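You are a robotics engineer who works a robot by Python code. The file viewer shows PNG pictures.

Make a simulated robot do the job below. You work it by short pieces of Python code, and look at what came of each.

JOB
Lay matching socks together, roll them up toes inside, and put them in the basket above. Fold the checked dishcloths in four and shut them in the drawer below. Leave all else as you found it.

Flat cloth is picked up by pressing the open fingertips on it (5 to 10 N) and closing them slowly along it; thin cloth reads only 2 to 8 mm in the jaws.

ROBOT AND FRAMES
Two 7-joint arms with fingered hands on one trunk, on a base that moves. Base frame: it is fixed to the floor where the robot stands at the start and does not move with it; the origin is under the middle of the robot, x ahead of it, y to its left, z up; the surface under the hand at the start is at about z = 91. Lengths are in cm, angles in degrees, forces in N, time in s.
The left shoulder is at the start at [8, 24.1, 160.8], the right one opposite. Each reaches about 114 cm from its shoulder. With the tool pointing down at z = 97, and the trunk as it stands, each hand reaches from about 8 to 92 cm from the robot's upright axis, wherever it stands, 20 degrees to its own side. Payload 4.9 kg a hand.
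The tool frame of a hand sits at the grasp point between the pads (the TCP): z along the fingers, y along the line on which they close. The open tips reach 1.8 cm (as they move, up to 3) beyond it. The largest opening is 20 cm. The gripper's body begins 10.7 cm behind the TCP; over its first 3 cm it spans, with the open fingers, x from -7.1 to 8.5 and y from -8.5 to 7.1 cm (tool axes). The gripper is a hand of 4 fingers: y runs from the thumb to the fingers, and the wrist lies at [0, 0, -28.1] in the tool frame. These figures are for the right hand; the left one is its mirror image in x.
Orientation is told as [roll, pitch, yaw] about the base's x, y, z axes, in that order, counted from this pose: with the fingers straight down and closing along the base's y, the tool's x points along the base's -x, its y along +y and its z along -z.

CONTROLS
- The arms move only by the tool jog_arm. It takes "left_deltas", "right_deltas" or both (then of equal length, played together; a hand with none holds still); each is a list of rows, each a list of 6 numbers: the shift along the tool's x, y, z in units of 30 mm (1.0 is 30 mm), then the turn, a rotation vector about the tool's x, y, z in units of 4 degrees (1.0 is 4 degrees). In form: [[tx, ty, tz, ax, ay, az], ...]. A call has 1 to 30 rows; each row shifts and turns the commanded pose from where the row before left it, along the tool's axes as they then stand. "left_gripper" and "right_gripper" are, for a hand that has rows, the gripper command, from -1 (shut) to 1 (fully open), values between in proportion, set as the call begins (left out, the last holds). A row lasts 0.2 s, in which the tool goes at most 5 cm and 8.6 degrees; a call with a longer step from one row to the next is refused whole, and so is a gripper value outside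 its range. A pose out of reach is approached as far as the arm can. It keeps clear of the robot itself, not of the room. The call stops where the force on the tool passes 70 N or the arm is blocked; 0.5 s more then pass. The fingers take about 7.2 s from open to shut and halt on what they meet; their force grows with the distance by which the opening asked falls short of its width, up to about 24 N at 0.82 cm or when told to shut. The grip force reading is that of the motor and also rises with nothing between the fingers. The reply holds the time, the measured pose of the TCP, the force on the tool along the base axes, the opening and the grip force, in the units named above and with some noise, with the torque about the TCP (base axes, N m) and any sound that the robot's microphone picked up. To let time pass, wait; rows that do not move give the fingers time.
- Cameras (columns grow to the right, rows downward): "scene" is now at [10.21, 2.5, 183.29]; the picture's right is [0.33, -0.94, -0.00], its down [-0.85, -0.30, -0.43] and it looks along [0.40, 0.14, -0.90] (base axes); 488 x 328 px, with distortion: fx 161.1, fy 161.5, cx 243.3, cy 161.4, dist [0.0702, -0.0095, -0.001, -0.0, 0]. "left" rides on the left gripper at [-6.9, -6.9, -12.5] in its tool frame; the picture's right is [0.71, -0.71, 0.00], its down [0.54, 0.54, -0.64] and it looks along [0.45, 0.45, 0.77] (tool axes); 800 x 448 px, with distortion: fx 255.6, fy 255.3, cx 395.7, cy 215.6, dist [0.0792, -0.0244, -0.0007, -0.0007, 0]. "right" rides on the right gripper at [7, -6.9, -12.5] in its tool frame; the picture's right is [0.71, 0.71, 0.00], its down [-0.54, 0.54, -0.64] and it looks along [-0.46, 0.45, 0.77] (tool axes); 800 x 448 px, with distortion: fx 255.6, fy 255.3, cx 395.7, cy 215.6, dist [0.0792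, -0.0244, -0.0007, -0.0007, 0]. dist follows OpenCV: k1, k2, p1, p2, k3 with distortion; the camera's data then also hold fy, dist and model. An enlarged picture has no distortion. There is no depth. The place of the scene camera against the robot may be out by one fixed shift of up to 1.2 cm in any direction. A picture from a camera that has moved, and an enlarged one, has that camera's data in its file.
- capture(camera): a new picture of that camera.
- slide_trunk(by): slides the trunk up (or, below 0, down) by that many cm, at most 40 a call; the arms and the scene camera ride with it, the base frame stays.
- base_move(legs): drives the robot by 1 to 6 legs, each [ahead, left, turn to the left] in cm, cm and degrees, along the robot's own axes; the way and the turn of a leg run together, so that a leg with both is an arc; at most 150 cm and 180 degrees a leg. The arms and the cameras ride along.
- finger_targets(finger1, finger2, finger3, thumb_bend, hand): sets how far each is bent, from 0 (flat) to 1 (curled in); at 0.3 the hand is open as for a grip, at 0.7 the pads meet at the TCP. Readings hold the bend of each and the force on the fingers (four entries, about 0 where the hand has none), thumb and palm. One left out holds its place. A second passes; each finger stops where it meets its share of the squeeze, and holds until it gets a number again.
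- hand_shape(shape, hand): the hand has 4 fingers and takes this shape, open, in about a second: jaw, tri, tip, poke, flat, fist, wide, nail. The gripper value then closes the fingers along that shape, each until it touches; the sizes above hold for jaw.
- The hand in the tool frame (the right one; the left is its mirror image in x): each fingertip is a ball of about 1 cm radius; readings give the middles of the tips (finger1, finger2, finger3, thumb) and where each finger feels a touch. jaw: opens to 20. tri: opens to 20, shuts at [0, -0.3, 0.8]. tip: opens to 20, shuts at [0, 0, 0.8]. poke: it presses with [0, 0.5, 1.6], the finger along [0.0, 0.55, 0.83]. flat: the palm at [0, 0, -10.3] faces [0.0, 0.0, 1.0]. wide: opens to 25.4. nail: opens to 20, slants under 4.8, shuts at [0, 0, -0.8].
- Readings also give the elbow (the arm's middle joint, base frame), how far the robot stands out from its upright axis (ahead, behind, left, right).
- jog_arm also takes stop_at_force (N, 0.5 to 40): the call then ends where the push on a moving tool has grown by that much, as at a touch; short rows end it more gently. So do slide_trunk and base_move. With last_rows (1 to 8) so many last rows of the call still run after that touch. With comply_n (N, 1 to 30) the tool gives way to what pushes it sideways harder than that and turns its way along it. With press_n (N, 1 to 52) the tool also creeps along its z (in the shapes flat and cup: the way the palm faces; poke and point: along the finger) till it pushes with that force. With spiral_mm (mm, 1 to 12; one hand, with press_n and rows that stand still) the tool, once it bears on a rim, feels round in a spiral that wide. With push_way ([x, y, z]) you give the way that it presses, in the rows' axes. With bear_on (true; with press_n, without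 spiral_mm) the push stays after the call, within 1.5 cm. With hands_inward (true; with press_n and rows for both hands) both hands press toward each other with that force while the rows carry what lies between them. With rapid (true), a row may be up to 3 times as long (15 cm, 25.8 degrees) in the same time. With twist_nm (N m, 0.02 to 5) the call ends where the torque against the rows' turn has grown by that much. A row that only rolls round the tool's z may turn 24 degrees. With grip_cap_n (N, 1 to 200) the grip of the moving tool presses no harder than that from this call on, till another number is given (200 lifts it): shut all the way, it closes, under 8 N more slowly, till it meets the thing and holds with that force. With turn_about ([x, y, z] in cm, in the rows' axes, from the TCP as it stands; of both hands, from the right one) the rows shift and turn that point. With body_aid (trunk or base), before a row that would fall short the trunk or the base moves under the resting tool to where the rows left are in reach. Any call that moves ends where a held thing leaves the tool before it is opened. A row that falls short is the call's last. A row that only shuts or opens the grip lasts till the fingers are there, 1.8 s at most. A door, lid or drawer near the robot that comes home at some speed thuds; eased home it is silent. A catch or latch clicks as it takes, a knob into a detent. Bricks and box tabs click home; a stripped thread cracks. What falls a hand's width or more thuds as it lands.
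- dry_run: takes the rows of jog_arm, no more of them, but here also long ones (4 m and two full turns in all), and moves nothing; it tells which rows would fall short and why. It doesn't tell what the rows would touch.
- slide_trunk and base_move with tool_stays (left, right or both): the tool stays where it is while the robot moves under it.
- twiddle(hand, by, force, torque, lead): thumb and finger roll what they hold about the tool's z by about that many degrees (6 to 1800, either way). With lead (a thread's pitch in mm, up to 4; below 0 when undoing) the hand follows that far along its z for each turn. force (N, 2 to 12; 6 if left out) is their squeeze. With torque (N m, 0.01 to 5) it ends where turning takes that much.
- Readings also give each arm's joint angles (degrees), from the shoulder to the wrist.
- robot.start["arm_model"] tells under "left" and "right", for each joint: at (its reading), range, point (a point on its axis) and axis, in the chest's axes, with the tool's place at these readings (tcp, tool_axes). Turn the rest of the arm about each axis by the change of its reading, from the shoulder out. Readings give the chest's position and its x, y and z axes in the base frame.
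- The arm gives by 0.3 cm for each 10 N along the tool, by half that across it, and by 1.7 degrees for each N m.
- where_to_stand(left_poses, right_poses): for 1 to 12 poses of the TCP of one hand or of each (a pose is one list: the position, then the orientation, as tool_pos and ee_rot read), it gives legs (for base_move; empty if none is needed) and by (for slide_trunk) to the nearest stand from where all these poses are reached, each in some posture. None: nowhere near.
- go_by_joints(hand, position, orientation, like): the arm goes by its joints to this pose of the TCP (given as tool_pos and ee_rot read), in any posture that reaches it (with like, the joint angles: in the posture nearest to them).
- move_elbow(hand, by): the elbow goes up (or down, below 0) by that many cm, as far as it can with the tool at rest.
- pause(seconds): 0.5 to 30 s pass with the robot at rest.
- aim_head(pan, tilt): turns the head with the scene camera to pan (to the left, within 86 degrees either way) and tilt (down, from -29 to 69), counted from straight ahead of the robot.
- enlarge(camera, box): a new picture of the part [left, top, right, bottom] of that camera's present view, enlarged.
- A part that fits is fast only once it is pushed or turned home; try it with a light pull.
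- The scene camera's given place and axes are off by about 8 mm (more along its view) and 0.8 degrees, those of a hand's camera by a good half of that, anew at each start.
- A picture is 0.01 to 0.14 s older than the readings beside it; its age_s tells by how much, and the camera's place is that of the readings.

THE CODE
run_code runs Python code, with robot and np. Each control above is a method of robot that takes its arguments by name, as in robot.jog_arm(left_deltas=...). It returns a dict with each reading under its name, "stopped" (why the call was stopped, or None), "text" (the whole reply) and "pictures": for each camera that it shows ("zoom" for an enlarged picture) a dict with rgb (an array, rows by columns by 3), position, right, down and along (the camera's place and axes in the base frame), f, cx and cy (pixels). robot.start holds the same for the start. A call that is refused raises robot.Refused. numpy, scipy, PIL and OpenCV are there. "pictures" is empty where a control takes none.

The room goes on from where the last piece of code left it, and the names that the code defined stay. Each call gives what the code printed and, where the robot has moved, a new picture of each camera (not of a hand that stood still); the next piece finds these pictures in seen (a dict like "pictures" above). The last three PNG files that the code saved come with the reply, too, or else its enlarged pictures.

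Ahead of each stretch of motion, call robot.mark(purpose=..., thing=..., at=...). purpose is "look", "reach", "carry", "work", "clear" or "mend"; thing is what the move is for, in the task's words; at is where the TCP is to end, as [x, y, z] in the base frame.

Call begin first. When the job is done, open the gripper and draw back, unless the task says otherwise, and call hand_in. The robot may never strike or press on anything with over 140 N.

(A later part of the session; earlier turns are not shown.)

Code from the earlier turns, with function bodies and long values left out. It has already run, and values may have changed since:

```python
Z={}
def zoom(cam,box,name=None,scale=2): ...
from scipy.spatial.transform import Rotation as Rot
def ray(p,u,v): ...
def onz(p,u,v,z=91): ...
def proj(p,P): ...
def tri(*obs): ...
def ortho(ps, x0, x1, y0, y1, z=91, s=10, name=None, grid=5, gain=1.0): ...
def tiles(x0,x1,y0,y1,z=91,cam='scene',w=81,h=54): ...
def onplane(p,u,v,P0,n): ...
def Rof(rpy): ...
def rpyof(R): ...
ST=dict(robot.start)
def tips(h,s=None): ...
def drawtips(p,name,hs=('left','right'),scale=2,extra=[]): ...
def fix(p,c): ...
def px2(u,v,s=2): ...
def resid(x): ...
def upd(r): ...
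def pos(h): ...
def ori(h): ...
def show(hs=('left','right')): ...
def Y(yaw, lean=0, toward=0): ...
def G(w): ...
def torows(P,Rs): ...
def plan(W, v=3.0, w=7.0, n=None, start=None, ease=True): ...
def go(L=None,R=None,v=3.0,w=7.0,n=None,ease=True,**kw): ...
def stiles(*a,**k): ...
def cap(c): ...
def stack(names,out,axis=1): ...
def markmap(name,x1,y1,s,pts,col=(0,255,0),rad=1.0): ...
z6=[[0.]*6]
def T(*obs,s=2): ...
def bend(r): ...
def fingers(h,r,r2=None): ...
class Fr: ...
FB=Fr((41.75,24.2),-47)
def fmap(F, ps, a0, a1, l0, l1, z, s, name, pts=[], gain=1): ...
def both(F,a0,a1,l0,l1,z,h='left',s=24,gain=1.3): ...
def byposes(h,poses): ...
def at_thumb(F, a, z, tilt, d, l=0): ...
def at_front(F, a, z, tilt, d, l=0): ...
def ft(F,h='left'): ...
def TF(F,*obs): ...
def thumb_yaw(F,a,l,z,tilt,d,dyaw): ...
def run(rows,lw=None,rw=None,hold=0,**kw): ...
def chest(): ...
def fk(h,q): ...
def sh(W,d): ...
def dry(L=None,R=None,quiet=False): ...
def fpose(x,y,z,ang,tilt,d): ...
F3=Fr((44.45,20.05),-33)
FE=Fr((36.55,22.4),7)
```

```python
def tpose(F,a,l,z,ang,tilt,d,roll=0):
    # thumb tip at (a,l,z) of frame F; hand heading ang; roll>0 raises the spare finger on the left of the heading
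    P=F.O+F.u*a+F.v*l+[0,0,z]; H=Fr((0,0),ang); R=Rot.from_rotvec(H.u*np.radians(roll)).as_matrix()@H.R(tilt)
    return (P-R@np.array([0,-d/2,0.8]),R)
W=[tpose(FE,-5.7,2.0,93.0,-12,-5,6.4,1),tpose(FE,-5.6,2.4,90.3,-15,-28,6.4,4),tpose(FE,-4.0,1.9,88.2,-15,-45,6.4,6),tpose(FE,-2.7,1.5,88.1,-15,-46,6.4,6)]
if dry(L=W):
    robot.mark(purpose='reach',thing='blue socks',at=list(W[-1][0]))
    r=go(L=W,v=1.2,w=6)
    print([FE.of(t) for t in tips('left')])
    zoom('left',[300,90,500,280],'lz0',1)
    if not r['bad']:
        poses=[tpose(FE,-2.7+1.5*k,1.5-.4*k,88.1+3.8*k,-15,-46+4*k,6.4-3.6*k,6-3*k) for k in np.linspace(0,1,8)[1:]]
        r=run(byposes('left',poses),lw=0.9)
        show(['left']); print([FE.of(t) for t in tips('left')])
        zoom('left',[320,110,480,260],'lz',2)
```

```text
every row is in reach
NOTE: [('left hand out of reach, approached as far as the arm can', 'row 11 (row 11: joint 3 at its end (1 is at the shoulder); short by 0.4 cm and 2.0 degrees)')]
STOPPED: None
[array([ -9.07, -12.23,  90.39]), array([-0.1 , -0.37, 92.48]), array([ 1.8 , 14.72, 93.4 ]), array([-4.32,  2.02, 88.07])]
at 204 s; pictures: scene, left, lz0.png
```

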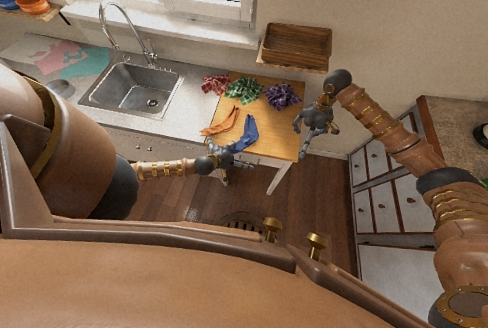

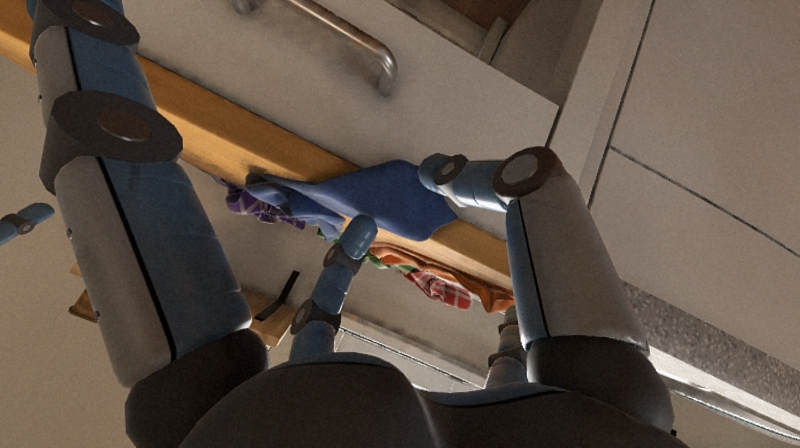

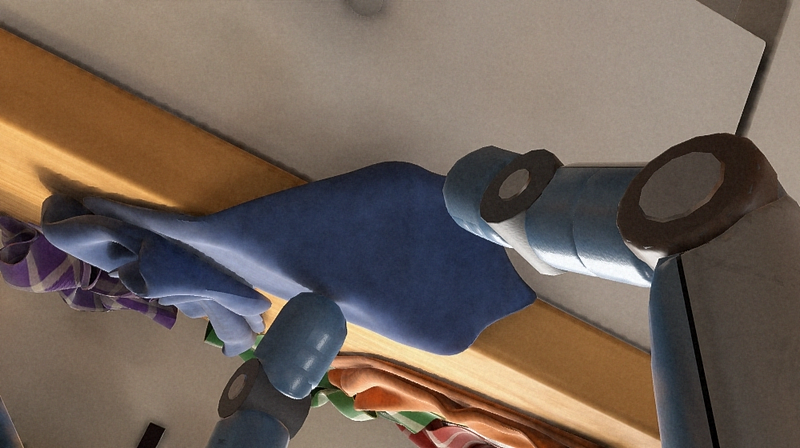

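```python
show(['left'])
for n,a,b in [('horn in',(967,580),(536,300)),('shoulder out',(755,410),(392,161)),('shoulder in',(905,655),(462,352))]:
    X,e=tri((Z['lz'],*px2(*a)),(Z['lz0'],*b)); print(n,FE.of(X),e)
for n,a in [('horn out',(900,447)),('notch',(897,505))]:
    print(n,[FE.of(onz(Z['lz'],*px2(*a),z)) for z in (90,89,88,87)])
# handle, seen from two places
for n,a,b in [('handle left foot',(592,352),(385,92))]:
    X,e=tri((Z['lz'],*px2(*a)),(seen['left'],*b)); print(n,X,FE.of(X),e)
zoom('scene',[215,130,255,165],'sz',2)
```

```text
t 203.8 stopped None
  left p [33.71, 23.1, 90.93] rpy [42.7, 5.9, -105.1] F [1.1, -1.0, -0.8] w 4.46 g 0.1 ff [0.0, 0.1, 0.0, 0.1, 0.1, 0.1]
     j [94.2, 56.4, -146.9, 128.9, -12.6, -55.9, 59.1] elb [-7.0, 59.5, 123.2] tips [[-14.66, 0.01, -1.31], [-0.15, 3.25, 0.86], [14.56, -0.03, -1.36], [0.02, -3.3, 0.87]]
horn in [-0.39  5.91 88.91] [0.05, 0.05]
shoulder out [-1.52  0.02 87.5 ] [0.12, 0.12]
shoulder in [ 0.57  4.55 91.22] [0.03, 0.03]
horn out [array([-3.09,  2.42, 90.  ]), array([-2.69,  2.82, 89.  ]), array([-2.28,  3.22, 88.  ]), array([-1.88,  3.61, 87.  ])]
notch [array([-1.94,  3.03, 90.  ]), array([-1.46,  3.47, 89.  ]), array([-0.99,  3.9 , 88.  ]), array([-0.52,  4.33, 87.  ])]
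handle left foot [38.41 19.42 81.45] [ 1.49 -3.18 81.45] [0.03, 0.03]
at 204 s; pictures: sz.png
```

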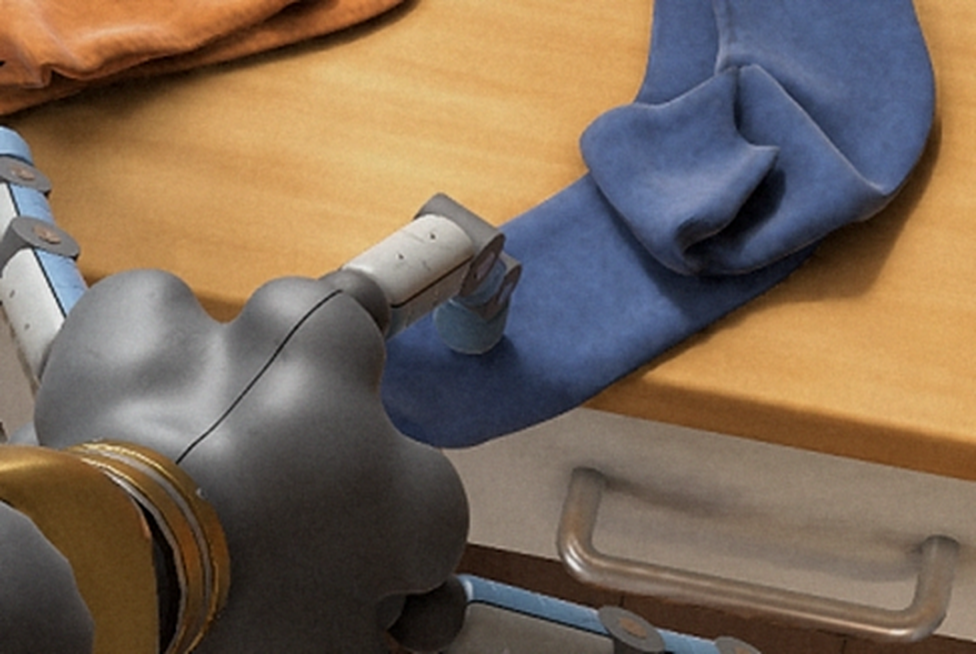

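```python
R_=ori('left'); p_=pos('left')
robot.mark(purpose='reach',thing='blue socks',at=list(p_+FE.u*2))
r=go(L=[(p_+FE.u*0.2+[0,0,-.3],None),(p_+FE.u*2.0+[0,0,-.3],None)],v=0.6)
print([FE.of(t) for t in tips('left')]); show(['left'])
zoom('left',[300,90,500,280],'lz',2)
zoom('scene',[215,130,255,165],'sz',2)
```

```text
[array([ -6.94, -12.23,  90.08]), array([ 2.15, -0.23, 92.12]), array([ 3.89, 14.75, 93.04]), array([-2.21,  2.03, 87.74])]
t 205.4 stopped None
  left p [35.8, 23.37, 90.6] rpy [42.8, 5.8, -105.0] F [0.1, -0.9, 0.4] w 4.46 g 0.0 ff [0.1, 0.0, 0.0, 0.0, 0.0, 0.1]
     j [89.2, 57.8, -144.3, 127.0, -11.4, -55.8, 62.7] elb [-3.7, 60.1, 124.09] tips [[-14.66, 0.01, -1.31], [0.0, 3.28, 0.96], [14.56, -0.03, -1.36], [0.02, -3.3, 0.87]]
at 205 s; pictures: scene, left, lz.png, sz.png
```

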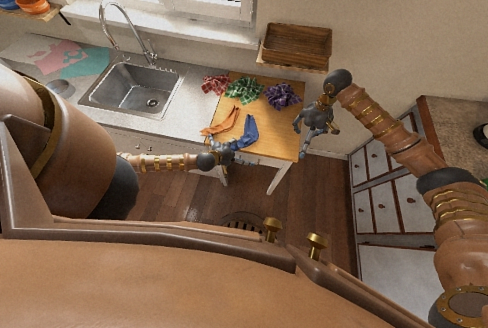

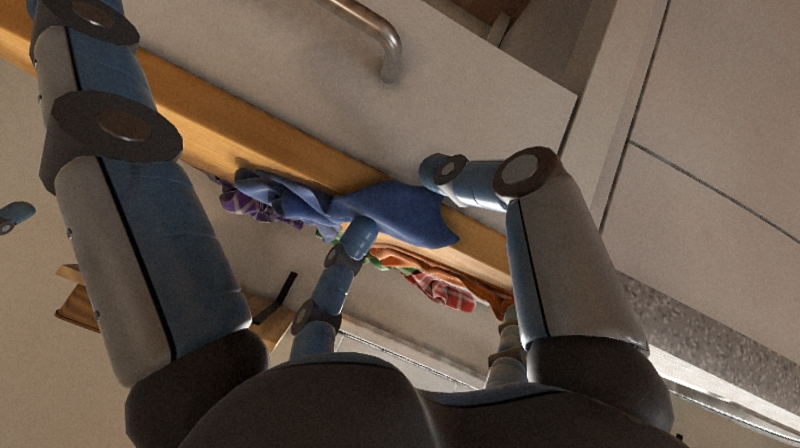

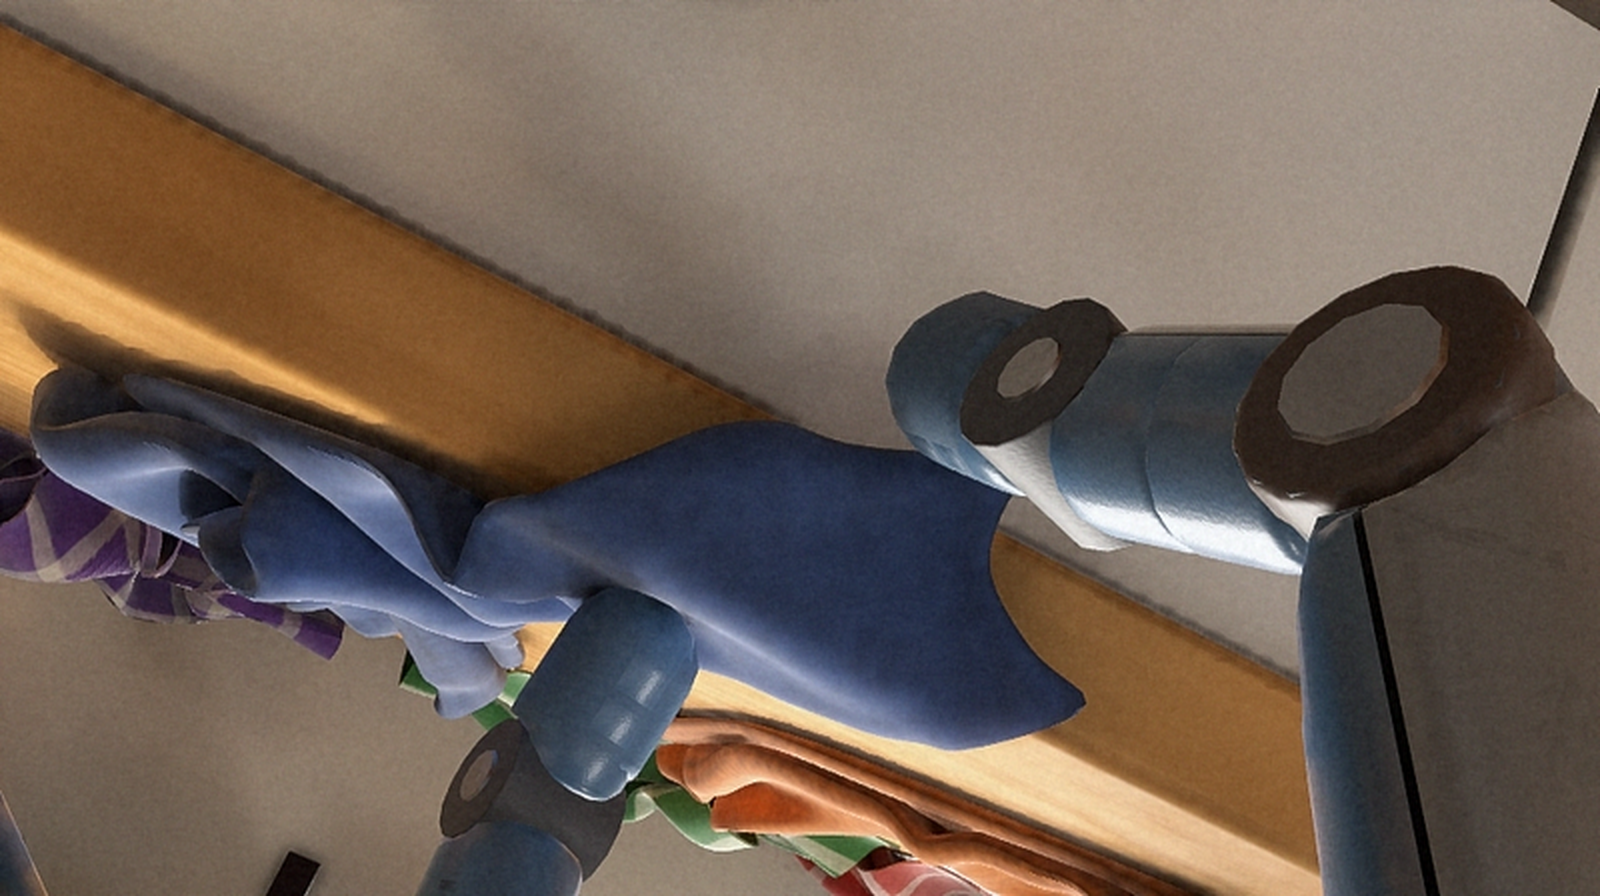

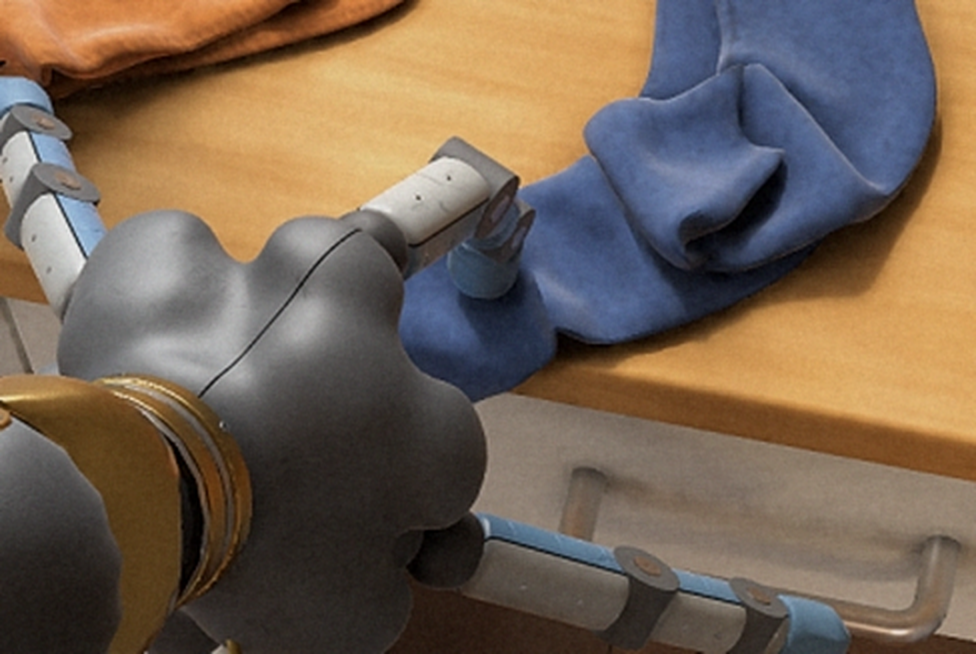

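```python
for n,a in [('shoulder',(750,420)),('edge',(900,450)),('notch',(990,560)),('horn in',(1085,703))]:
    print(n,[FE.of(onplane(Z['lz'],*px2(*a),FE.O+FE.u*aa,FE.u)) for aa in (-0.5,-1.0,-1.5,-2.0)])
W=[tpose(FE,-1.9,1.6,88.1,-15,-44,6.5,6),tpose(FE,-1.15,1.3,88.5,-15,-44,6.5,6)]
r=go(L=W,v=0.6)
if not r['bad']:
    poses=[tpose(FE,-1.15,1.3-.2*k,88.5+3.3*k,-15,-44+3*k,6.5-2.5*k,6-3*k) for k in np.linspace(0,1,6)[1:]]
    r=run(byposes('left',poses),lw=2.1)
show(['left']); print([FE.of(t) for t in tips('left')])
zoom('left',[320,110,480,260],'lz',2)
```

```text
shoulder [array([-0.5 ,  0.04, 89.1 ]), array([-1.  ,  0.02, 89.27]), array([-1.5 , -0.  , 89.43]), array([-2.  , -0.02, 89.6 ])]
edge [array([-0.5 ,  2.05, 88.52]), array([-1.  ,  1.96, 88.7 ]), array([-1.5 ,  1.87, 88.89]), array([-2.  ,  1.79, 89.08])]
notch [array([-0.5 ,  3.8 , 89.33]), array([-1.  ,  3.65, 89.49]), array([-1.5 ,  3.51, 89.65]), array([-2.  ,  3.37, 89.81])]
horn in [array([-0.5 ,  5.79, 90.54]), array([-1.  ,  5.59, 90.66]), array([-1.5 ,  5.38, 90.78]), array([-2.  ,  5.17, 90.9 ])]
t 207.9 stopped None
  left p [36.28, 23.04, 93.77] rpy [41.1, 3.2, -105.0] F [1.0, 0.3, -0.5] w 2.45 g 2.2 ff [0.1, 0.0, 0.0, 0.0, 0.1, 0.1]
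     j [87.5, 60.3, -140.3, 130.9, -3.7, -57.5, 61.5] elb [-2.4, 61.2, 125.9] tips [[-13.01, 0.03, -0.11], [-0.02, 1.68, 0.38], [12.92, 0.04, -0.12], [0.02, -1.58, 0.44]]
[array([ -5.1 , -11.36,  93.15]), array([ 1.19,  0.04, 94.59]), array([ 4.59, 12.64, 94.61]), array([-0.99,  1.1 , 92.4 ])]
at 208 s; pictures: scene, left, lz.png
```

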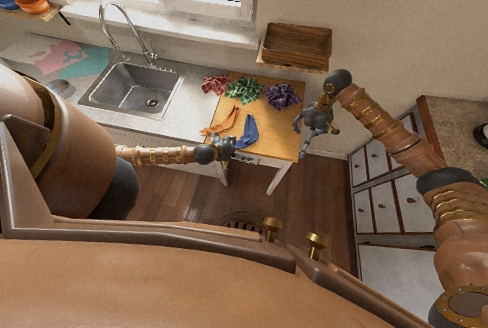

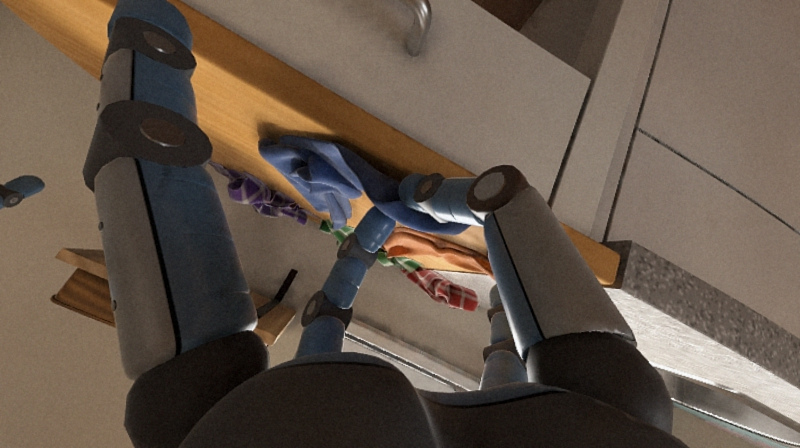

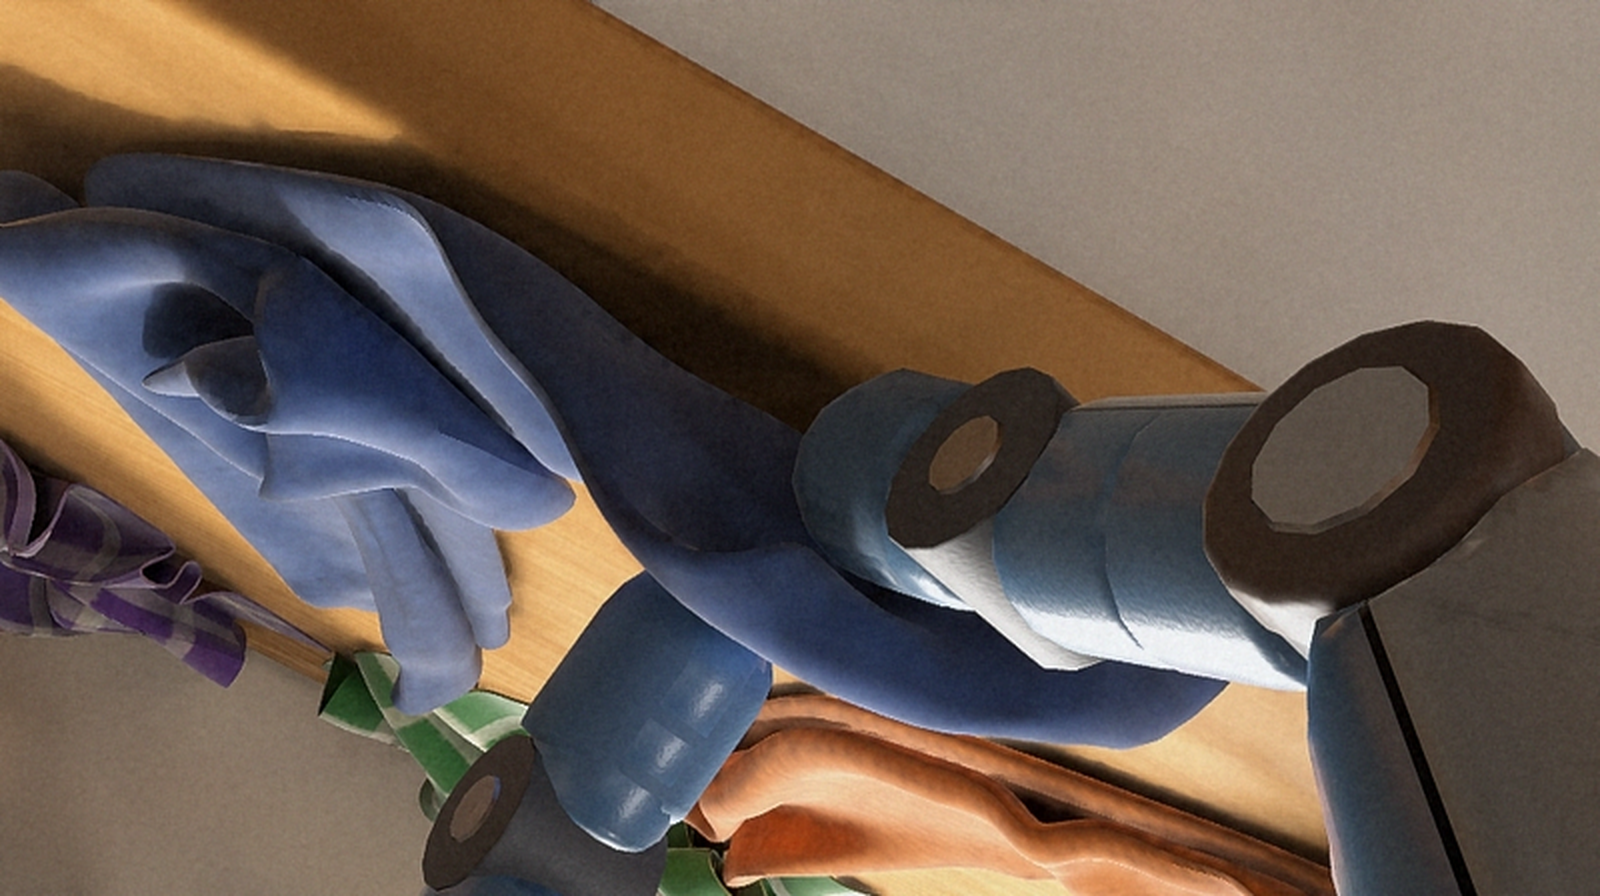

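```python
zoom('scene',[212,128,252,162],'sz',2)
pr=cap('right'); print(proj(pr,tips('left')))
zoom('right',[680,230,800,380],'rz',1)
```

```text
[[685.74 167.03]
 [668.87 259.74]
 [677.07 307.25]
 [678.68 240.86]]
at 209 s; pictures: sz.png, rz.png
```

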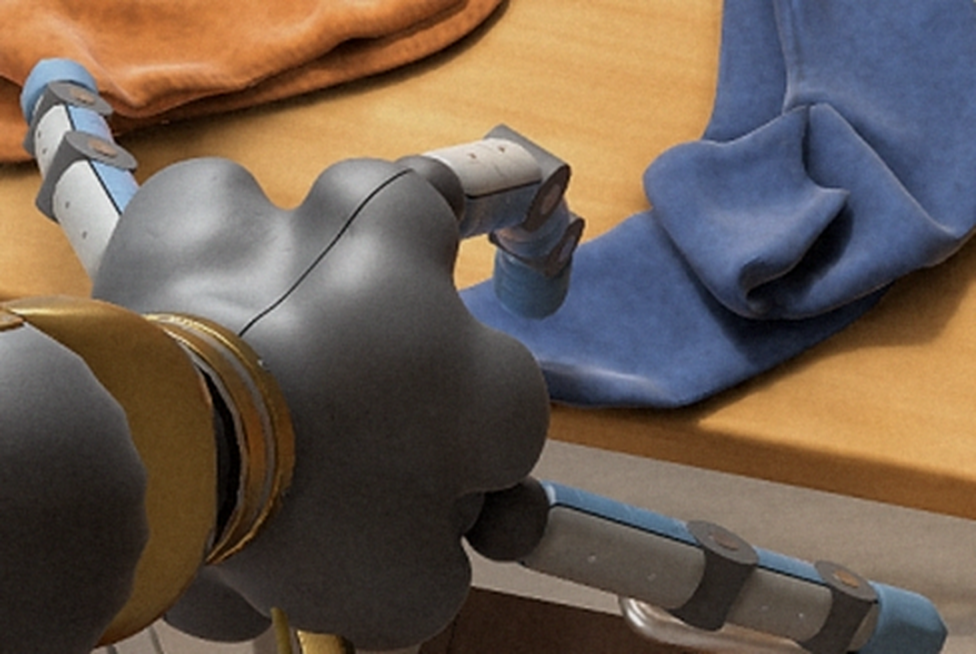

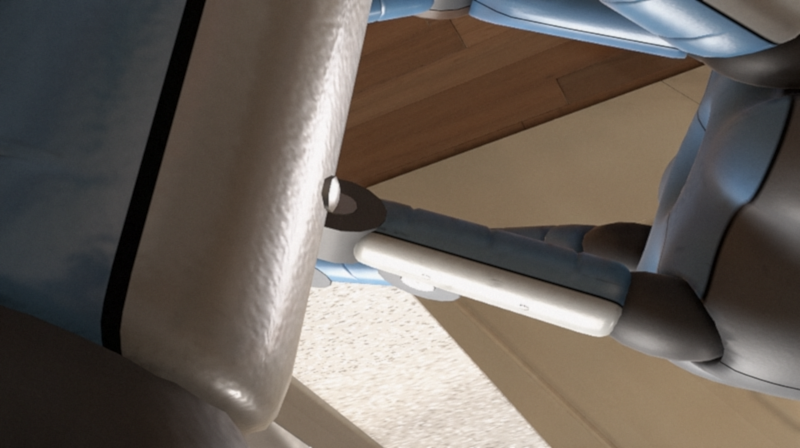

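```python
robot.mark(purpose='work',thing='blue socks',at=list(pos('left')+FE.u))
r=go(L=[(pos('left')+FE.u*1.1+FE.v*0.3+[0,0,0.1],None)],v=0.5)
r=upd(robot.finger_targets(hand='left',finger1=0,finger3=0,finger2=0.73,thumb_bend=0.73))
show(['left']); print([FE.of(t) for t in tips('left')])
zoom('left',[320,110,480,260],'lz',2)
```

```text
t 211.2 stopped None
  left p [36.62, 23.14, 94.03] rpy [40.2, 2.6, -105.0] F [-13.7, -4.9, 4.8] w 14.17 g 7.3 ff [0.0, 0.0, 0.0, 0.1, 14.8, 0.1]
     j [86.5, 60.9, -138.8, 130.7, -0.9, -57.5, 61.1] elb [-1.6, 61.4, 126.3] tips [[-15.15, 0.03, -1.83], [0.03, 1.37, 0.81], [15.22, 0.02, -1.94], [-0.06, -2.39, 0.89]]
[array([ -6.61, -12.93,  94.76]), array([ 1.62,  0.15, 94.3 ]), array([ 4.68, 15.22, 96.21]), array([-0.98,  1.23, 91.81])]
at 211 s; pictures: scene, left, lz.png
```

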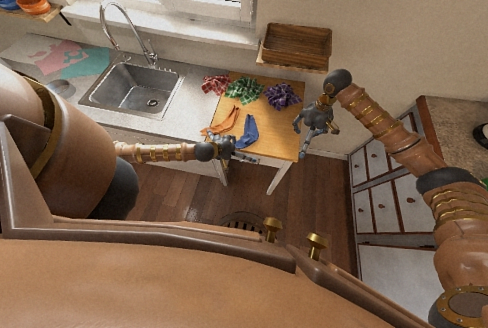

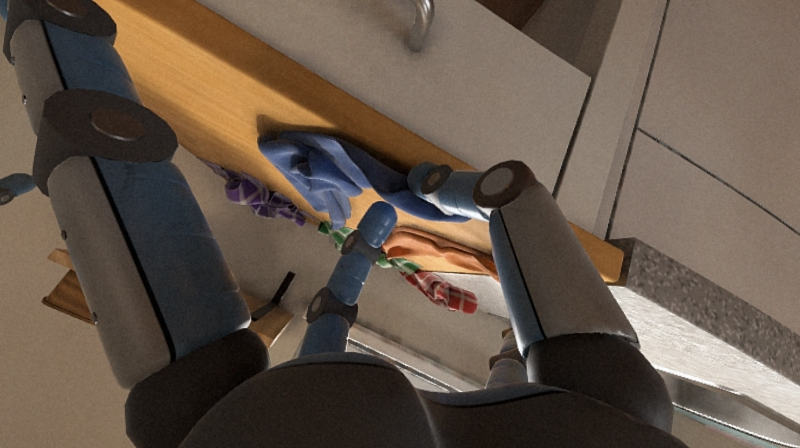

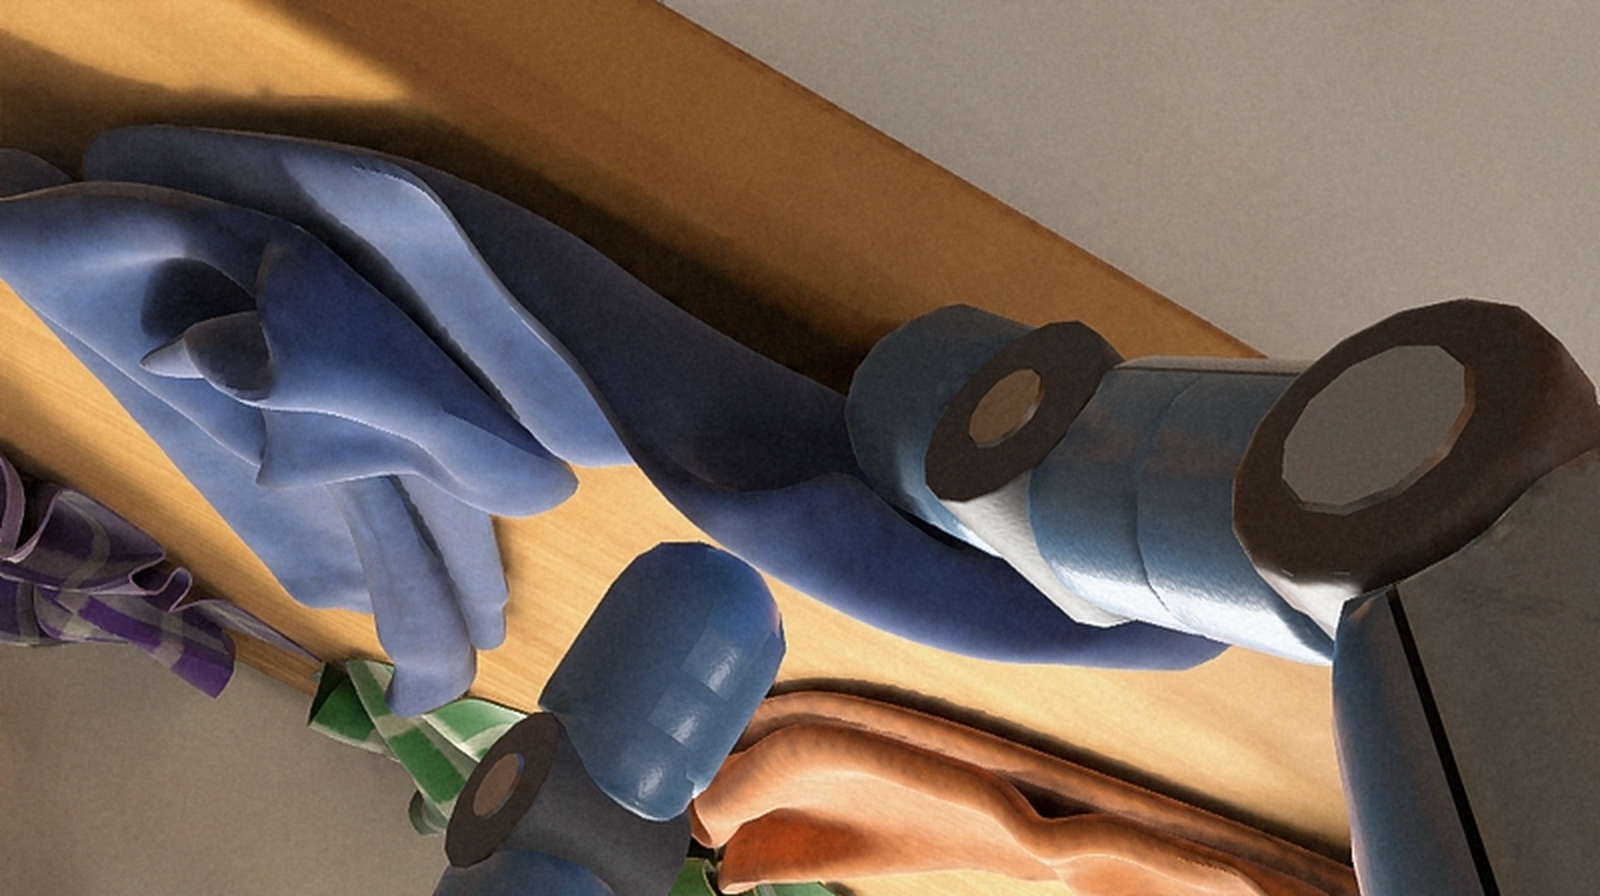

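```python
p_=pos('left'); print(FE.of(p_))
robot.mark(purpose='mend',thing='blue socks',at=list(p_+FE.u+[0,0,.6]))
r=go(L=[(p_-FE.u*0.7+[0,0,0.7],None),(p_+FE.u*0.2+[0,0,0.8],None),(p_+FE.u*0.8+[0,0,0.6],None)],v=0.5)
show(['left']); print([FE.of(t) for t in tips('left')])
zoom('left',[320,110,480,260],'lz',2)
```

```text
[ 0.16  0.73 94.03]
t 212.9 stopped None
  left p [38.03, 23.52, 94.47] rpy [41.0, 3.2, -105.1] F [0.2, -0.9, 0.4] w 14.48 g 0.0 ff [0.0, 0.0, 0.0, 0.0, 0.0, 0.0]
     j [86.0, 60.9, -137.5, 130.2, -0.8, -57.2, 60.7] elb [-1.2, 61.4, 126.4] tips [[-15.53, -0.04, -2.23], [0.05, 0.38, 0.24], [15.43, 0.02, -2.14], [-0.04, -2.27, 0.91]]
[array([ -5.65, -12.96,  95.26]), array([ 2.03,  0.81, 94.54]), array([ 6.08, 15.64, 96.96]), array([ 0.6 ,  1.43, 92.3 ])]
at 213 s; pictures: scene, left, lz.png
```

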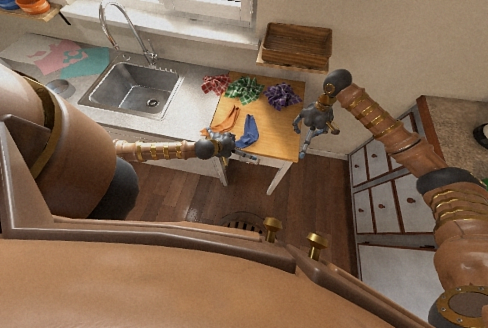

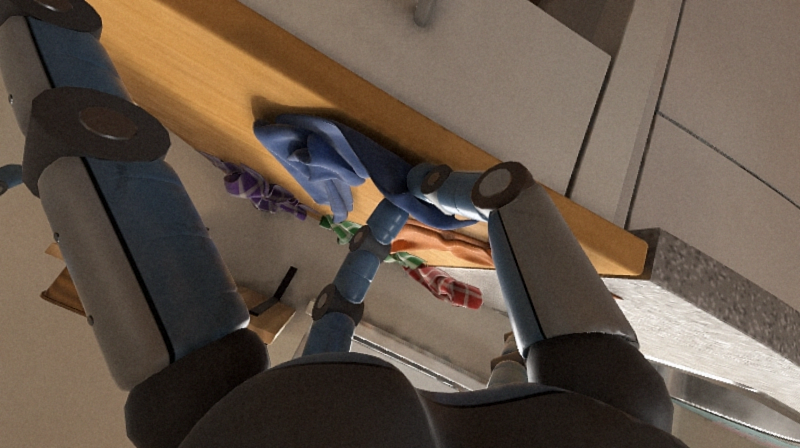

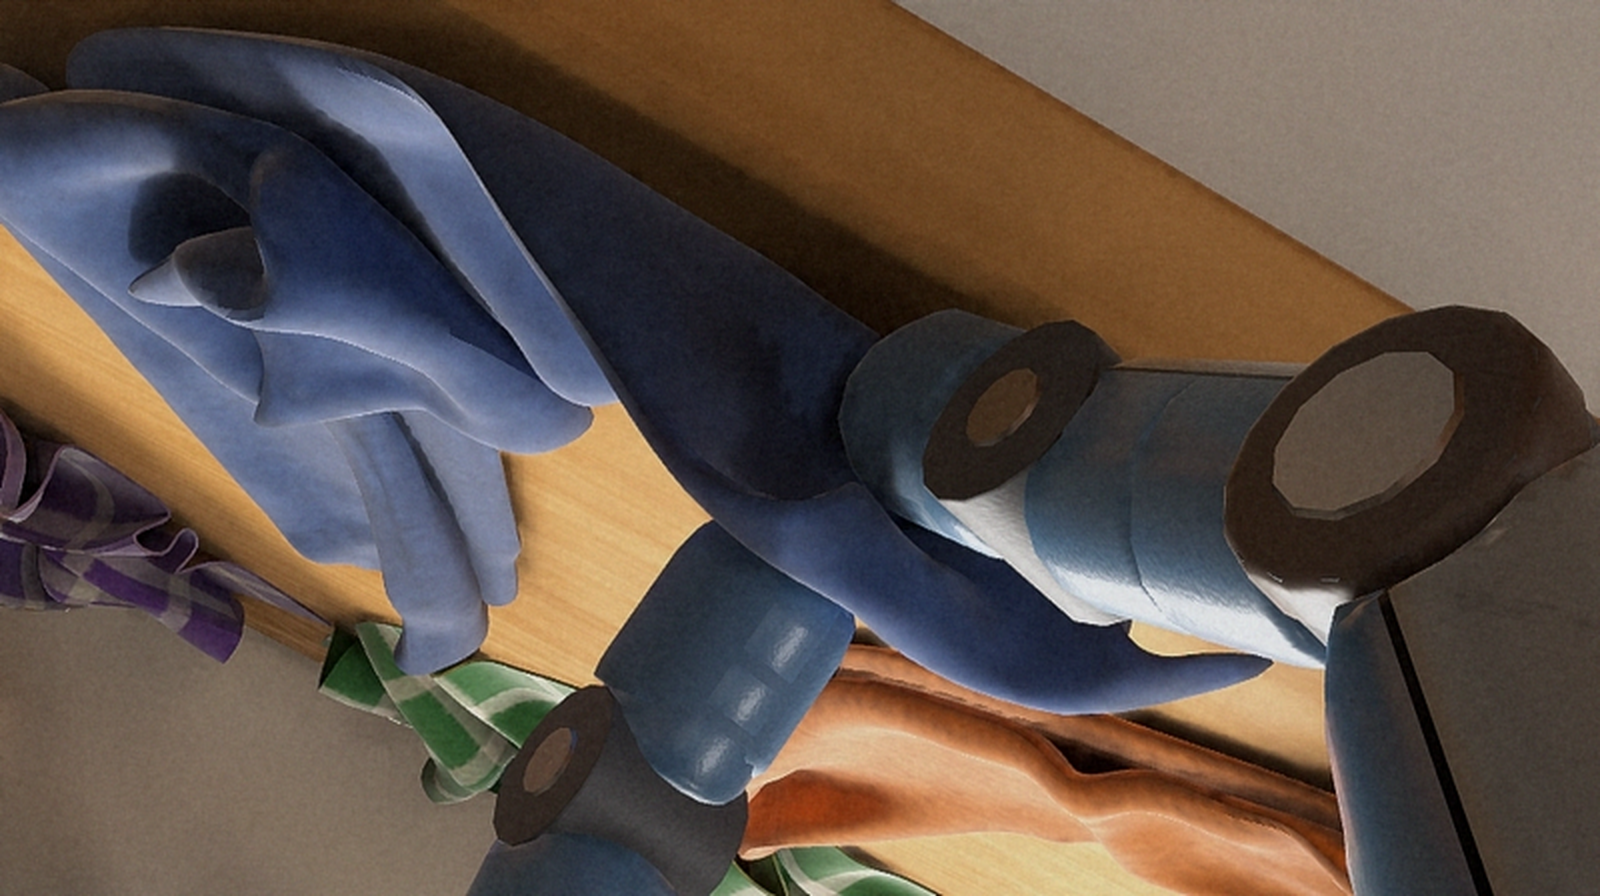

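```python
robot.mark(purpose='work',thing='blue socks',at=list(pos('left')))
r=upd(robot.finger_targets(hand='left',thumb_bend=0.74))
show(['left']); print([FE.of(t) for t in tips('left')])
zoom('left',[320,110,480,260],'lz',2)
both(FE,-6,22,-14,12,92,s=22)
```

```text
t 214.2 stopped None
  left p [38.02, 23.52, 94.48] rpy [41.1, 3.2, -105.1] F [0.3, -0.7, 0.3] w 14.38 g 0.0 ff [0.0, 0.1, 0.0, 0.1, 0.0, 0.1]
     j [86.0, 60.9, -137.5, 130.2, -0.9, -57.2, 60.7] elb [-1.3, 61.4, 126.4] tips [[-15.53, -0.04, -2.23], [-0.04, 0.51, 0.43], [15.43, 0.02, -2.14], [-0.02, -1.65, 0.88]]
[array([ -5.66, -12.96,  95.26]), array([ 2.2 ,  0.64, 94.49]), array([ 6.07, 15.65, 96.96]), array([ 1.01,  1.25, 92.73])]
at 214 s; pictures: scene, lz.png, o.png
```

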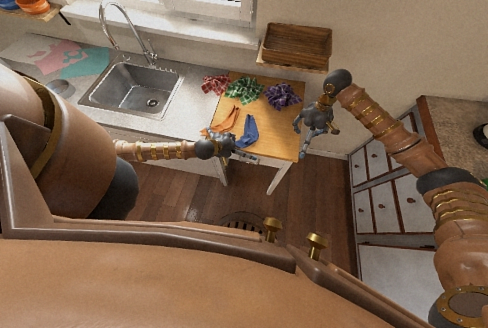

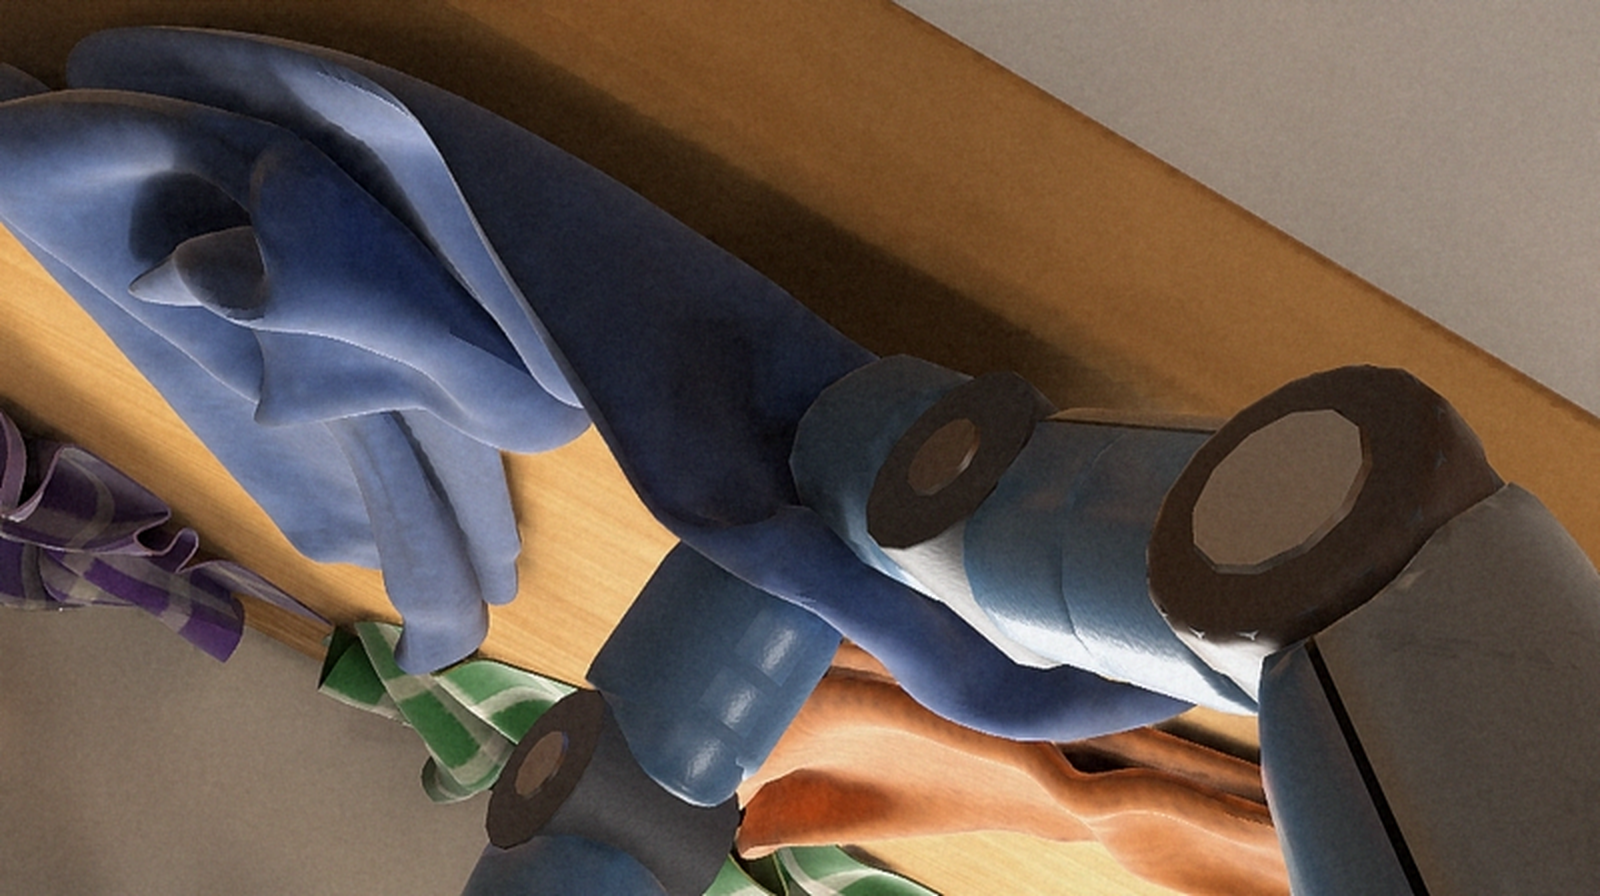

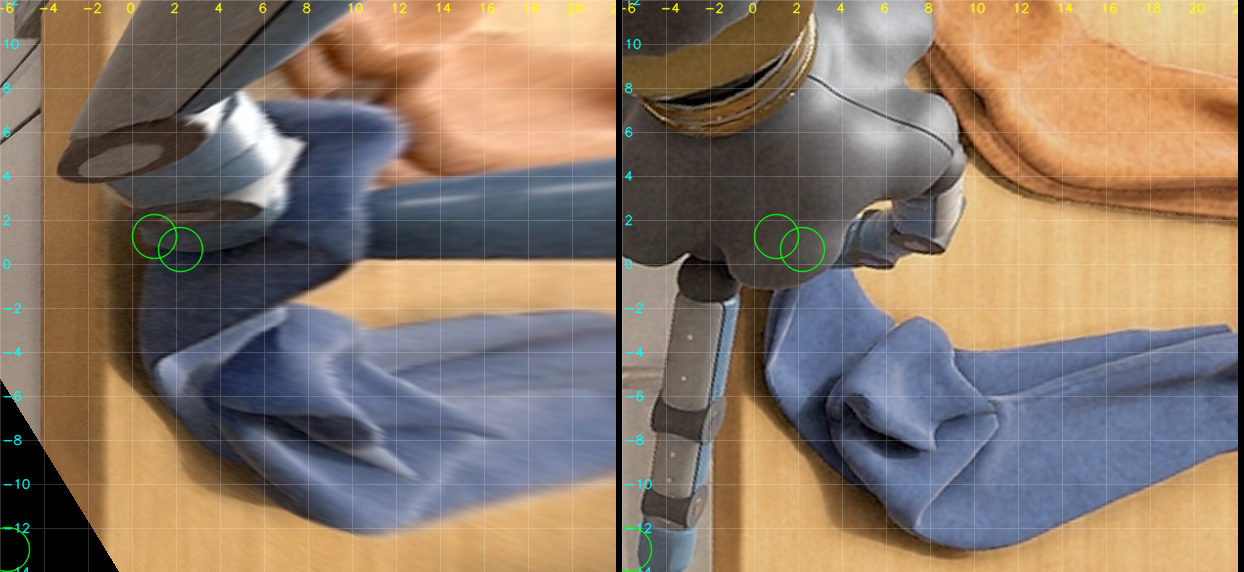

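```python
def mid(h='left'): t=np.array(ST[h+'_fingertips']); return (t[1]+t[3])/2
def ppose(F,a,l,z,tilt,dang=0,roll=0,h='left',m=None):
    P=F.O+F.u*a+F.v*l+[0,0,z]; H=Fr((0,0),F.ang+dang); R=Rot.from_rotvec(H.u*np.radians(roll)).as_matrix()@H.R(tilt)
    return (P-R@(mid(h) if m is None else m),R)
FS=Fr((42.07,18.44),-46)
print(FS.of((tips('left')[1]+tips('left')[3])/2))
W=[ppose(FS,-8.0,-0.3,94.2,-30,22,2),ppose(FS,-9.0,-0.9,94.3,-10,6),ppose(FS,-8.2,-1.0,95.0,15,-4),ppose(FS,-6.3,-0.9,94.7,40,-8)]
if dry(L=W):
    robot.mark(purpose='work',thing='blue socks',at=list(W[-1][0]))
    r=go(L=W,v=1.2,w=6)
    show(['left']); ft(FS)
    zoom('left',[300,90,500,280],'lz',2)
    zoom('scene',[212,125,257,162],'sz',2)
```

```text
[-6.48  0.63 93.61]
every row is in reach
t 219.2 stopped None
  left p [37.66, 21.7, 94.81] rpy [-40.1, -0.1, -143.9] F [-1.0, 1.0, -0.9] w 14.31 g 0.1 ff [0.0, 0.1, 0.0, 0.0, 0.0, 0.0]
     j [21.8, 82.0, -127.7, 90.3, 92.8, -90.8, 16.6] elb [35.3, 37.3, 142.2] tips [[-15.53, -0.04, -2.23], [0.1, 1.09, 0.79], [15.43, 0.02, -2.14], [0.02, -0.8, 0.67]]
front,rear: [array([-5.07, -0.86, 93.5 ]), array([-6.44, -0.74, 94.81])]
at 219 s; pictures: scene, left, lz.png, sz.png
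```

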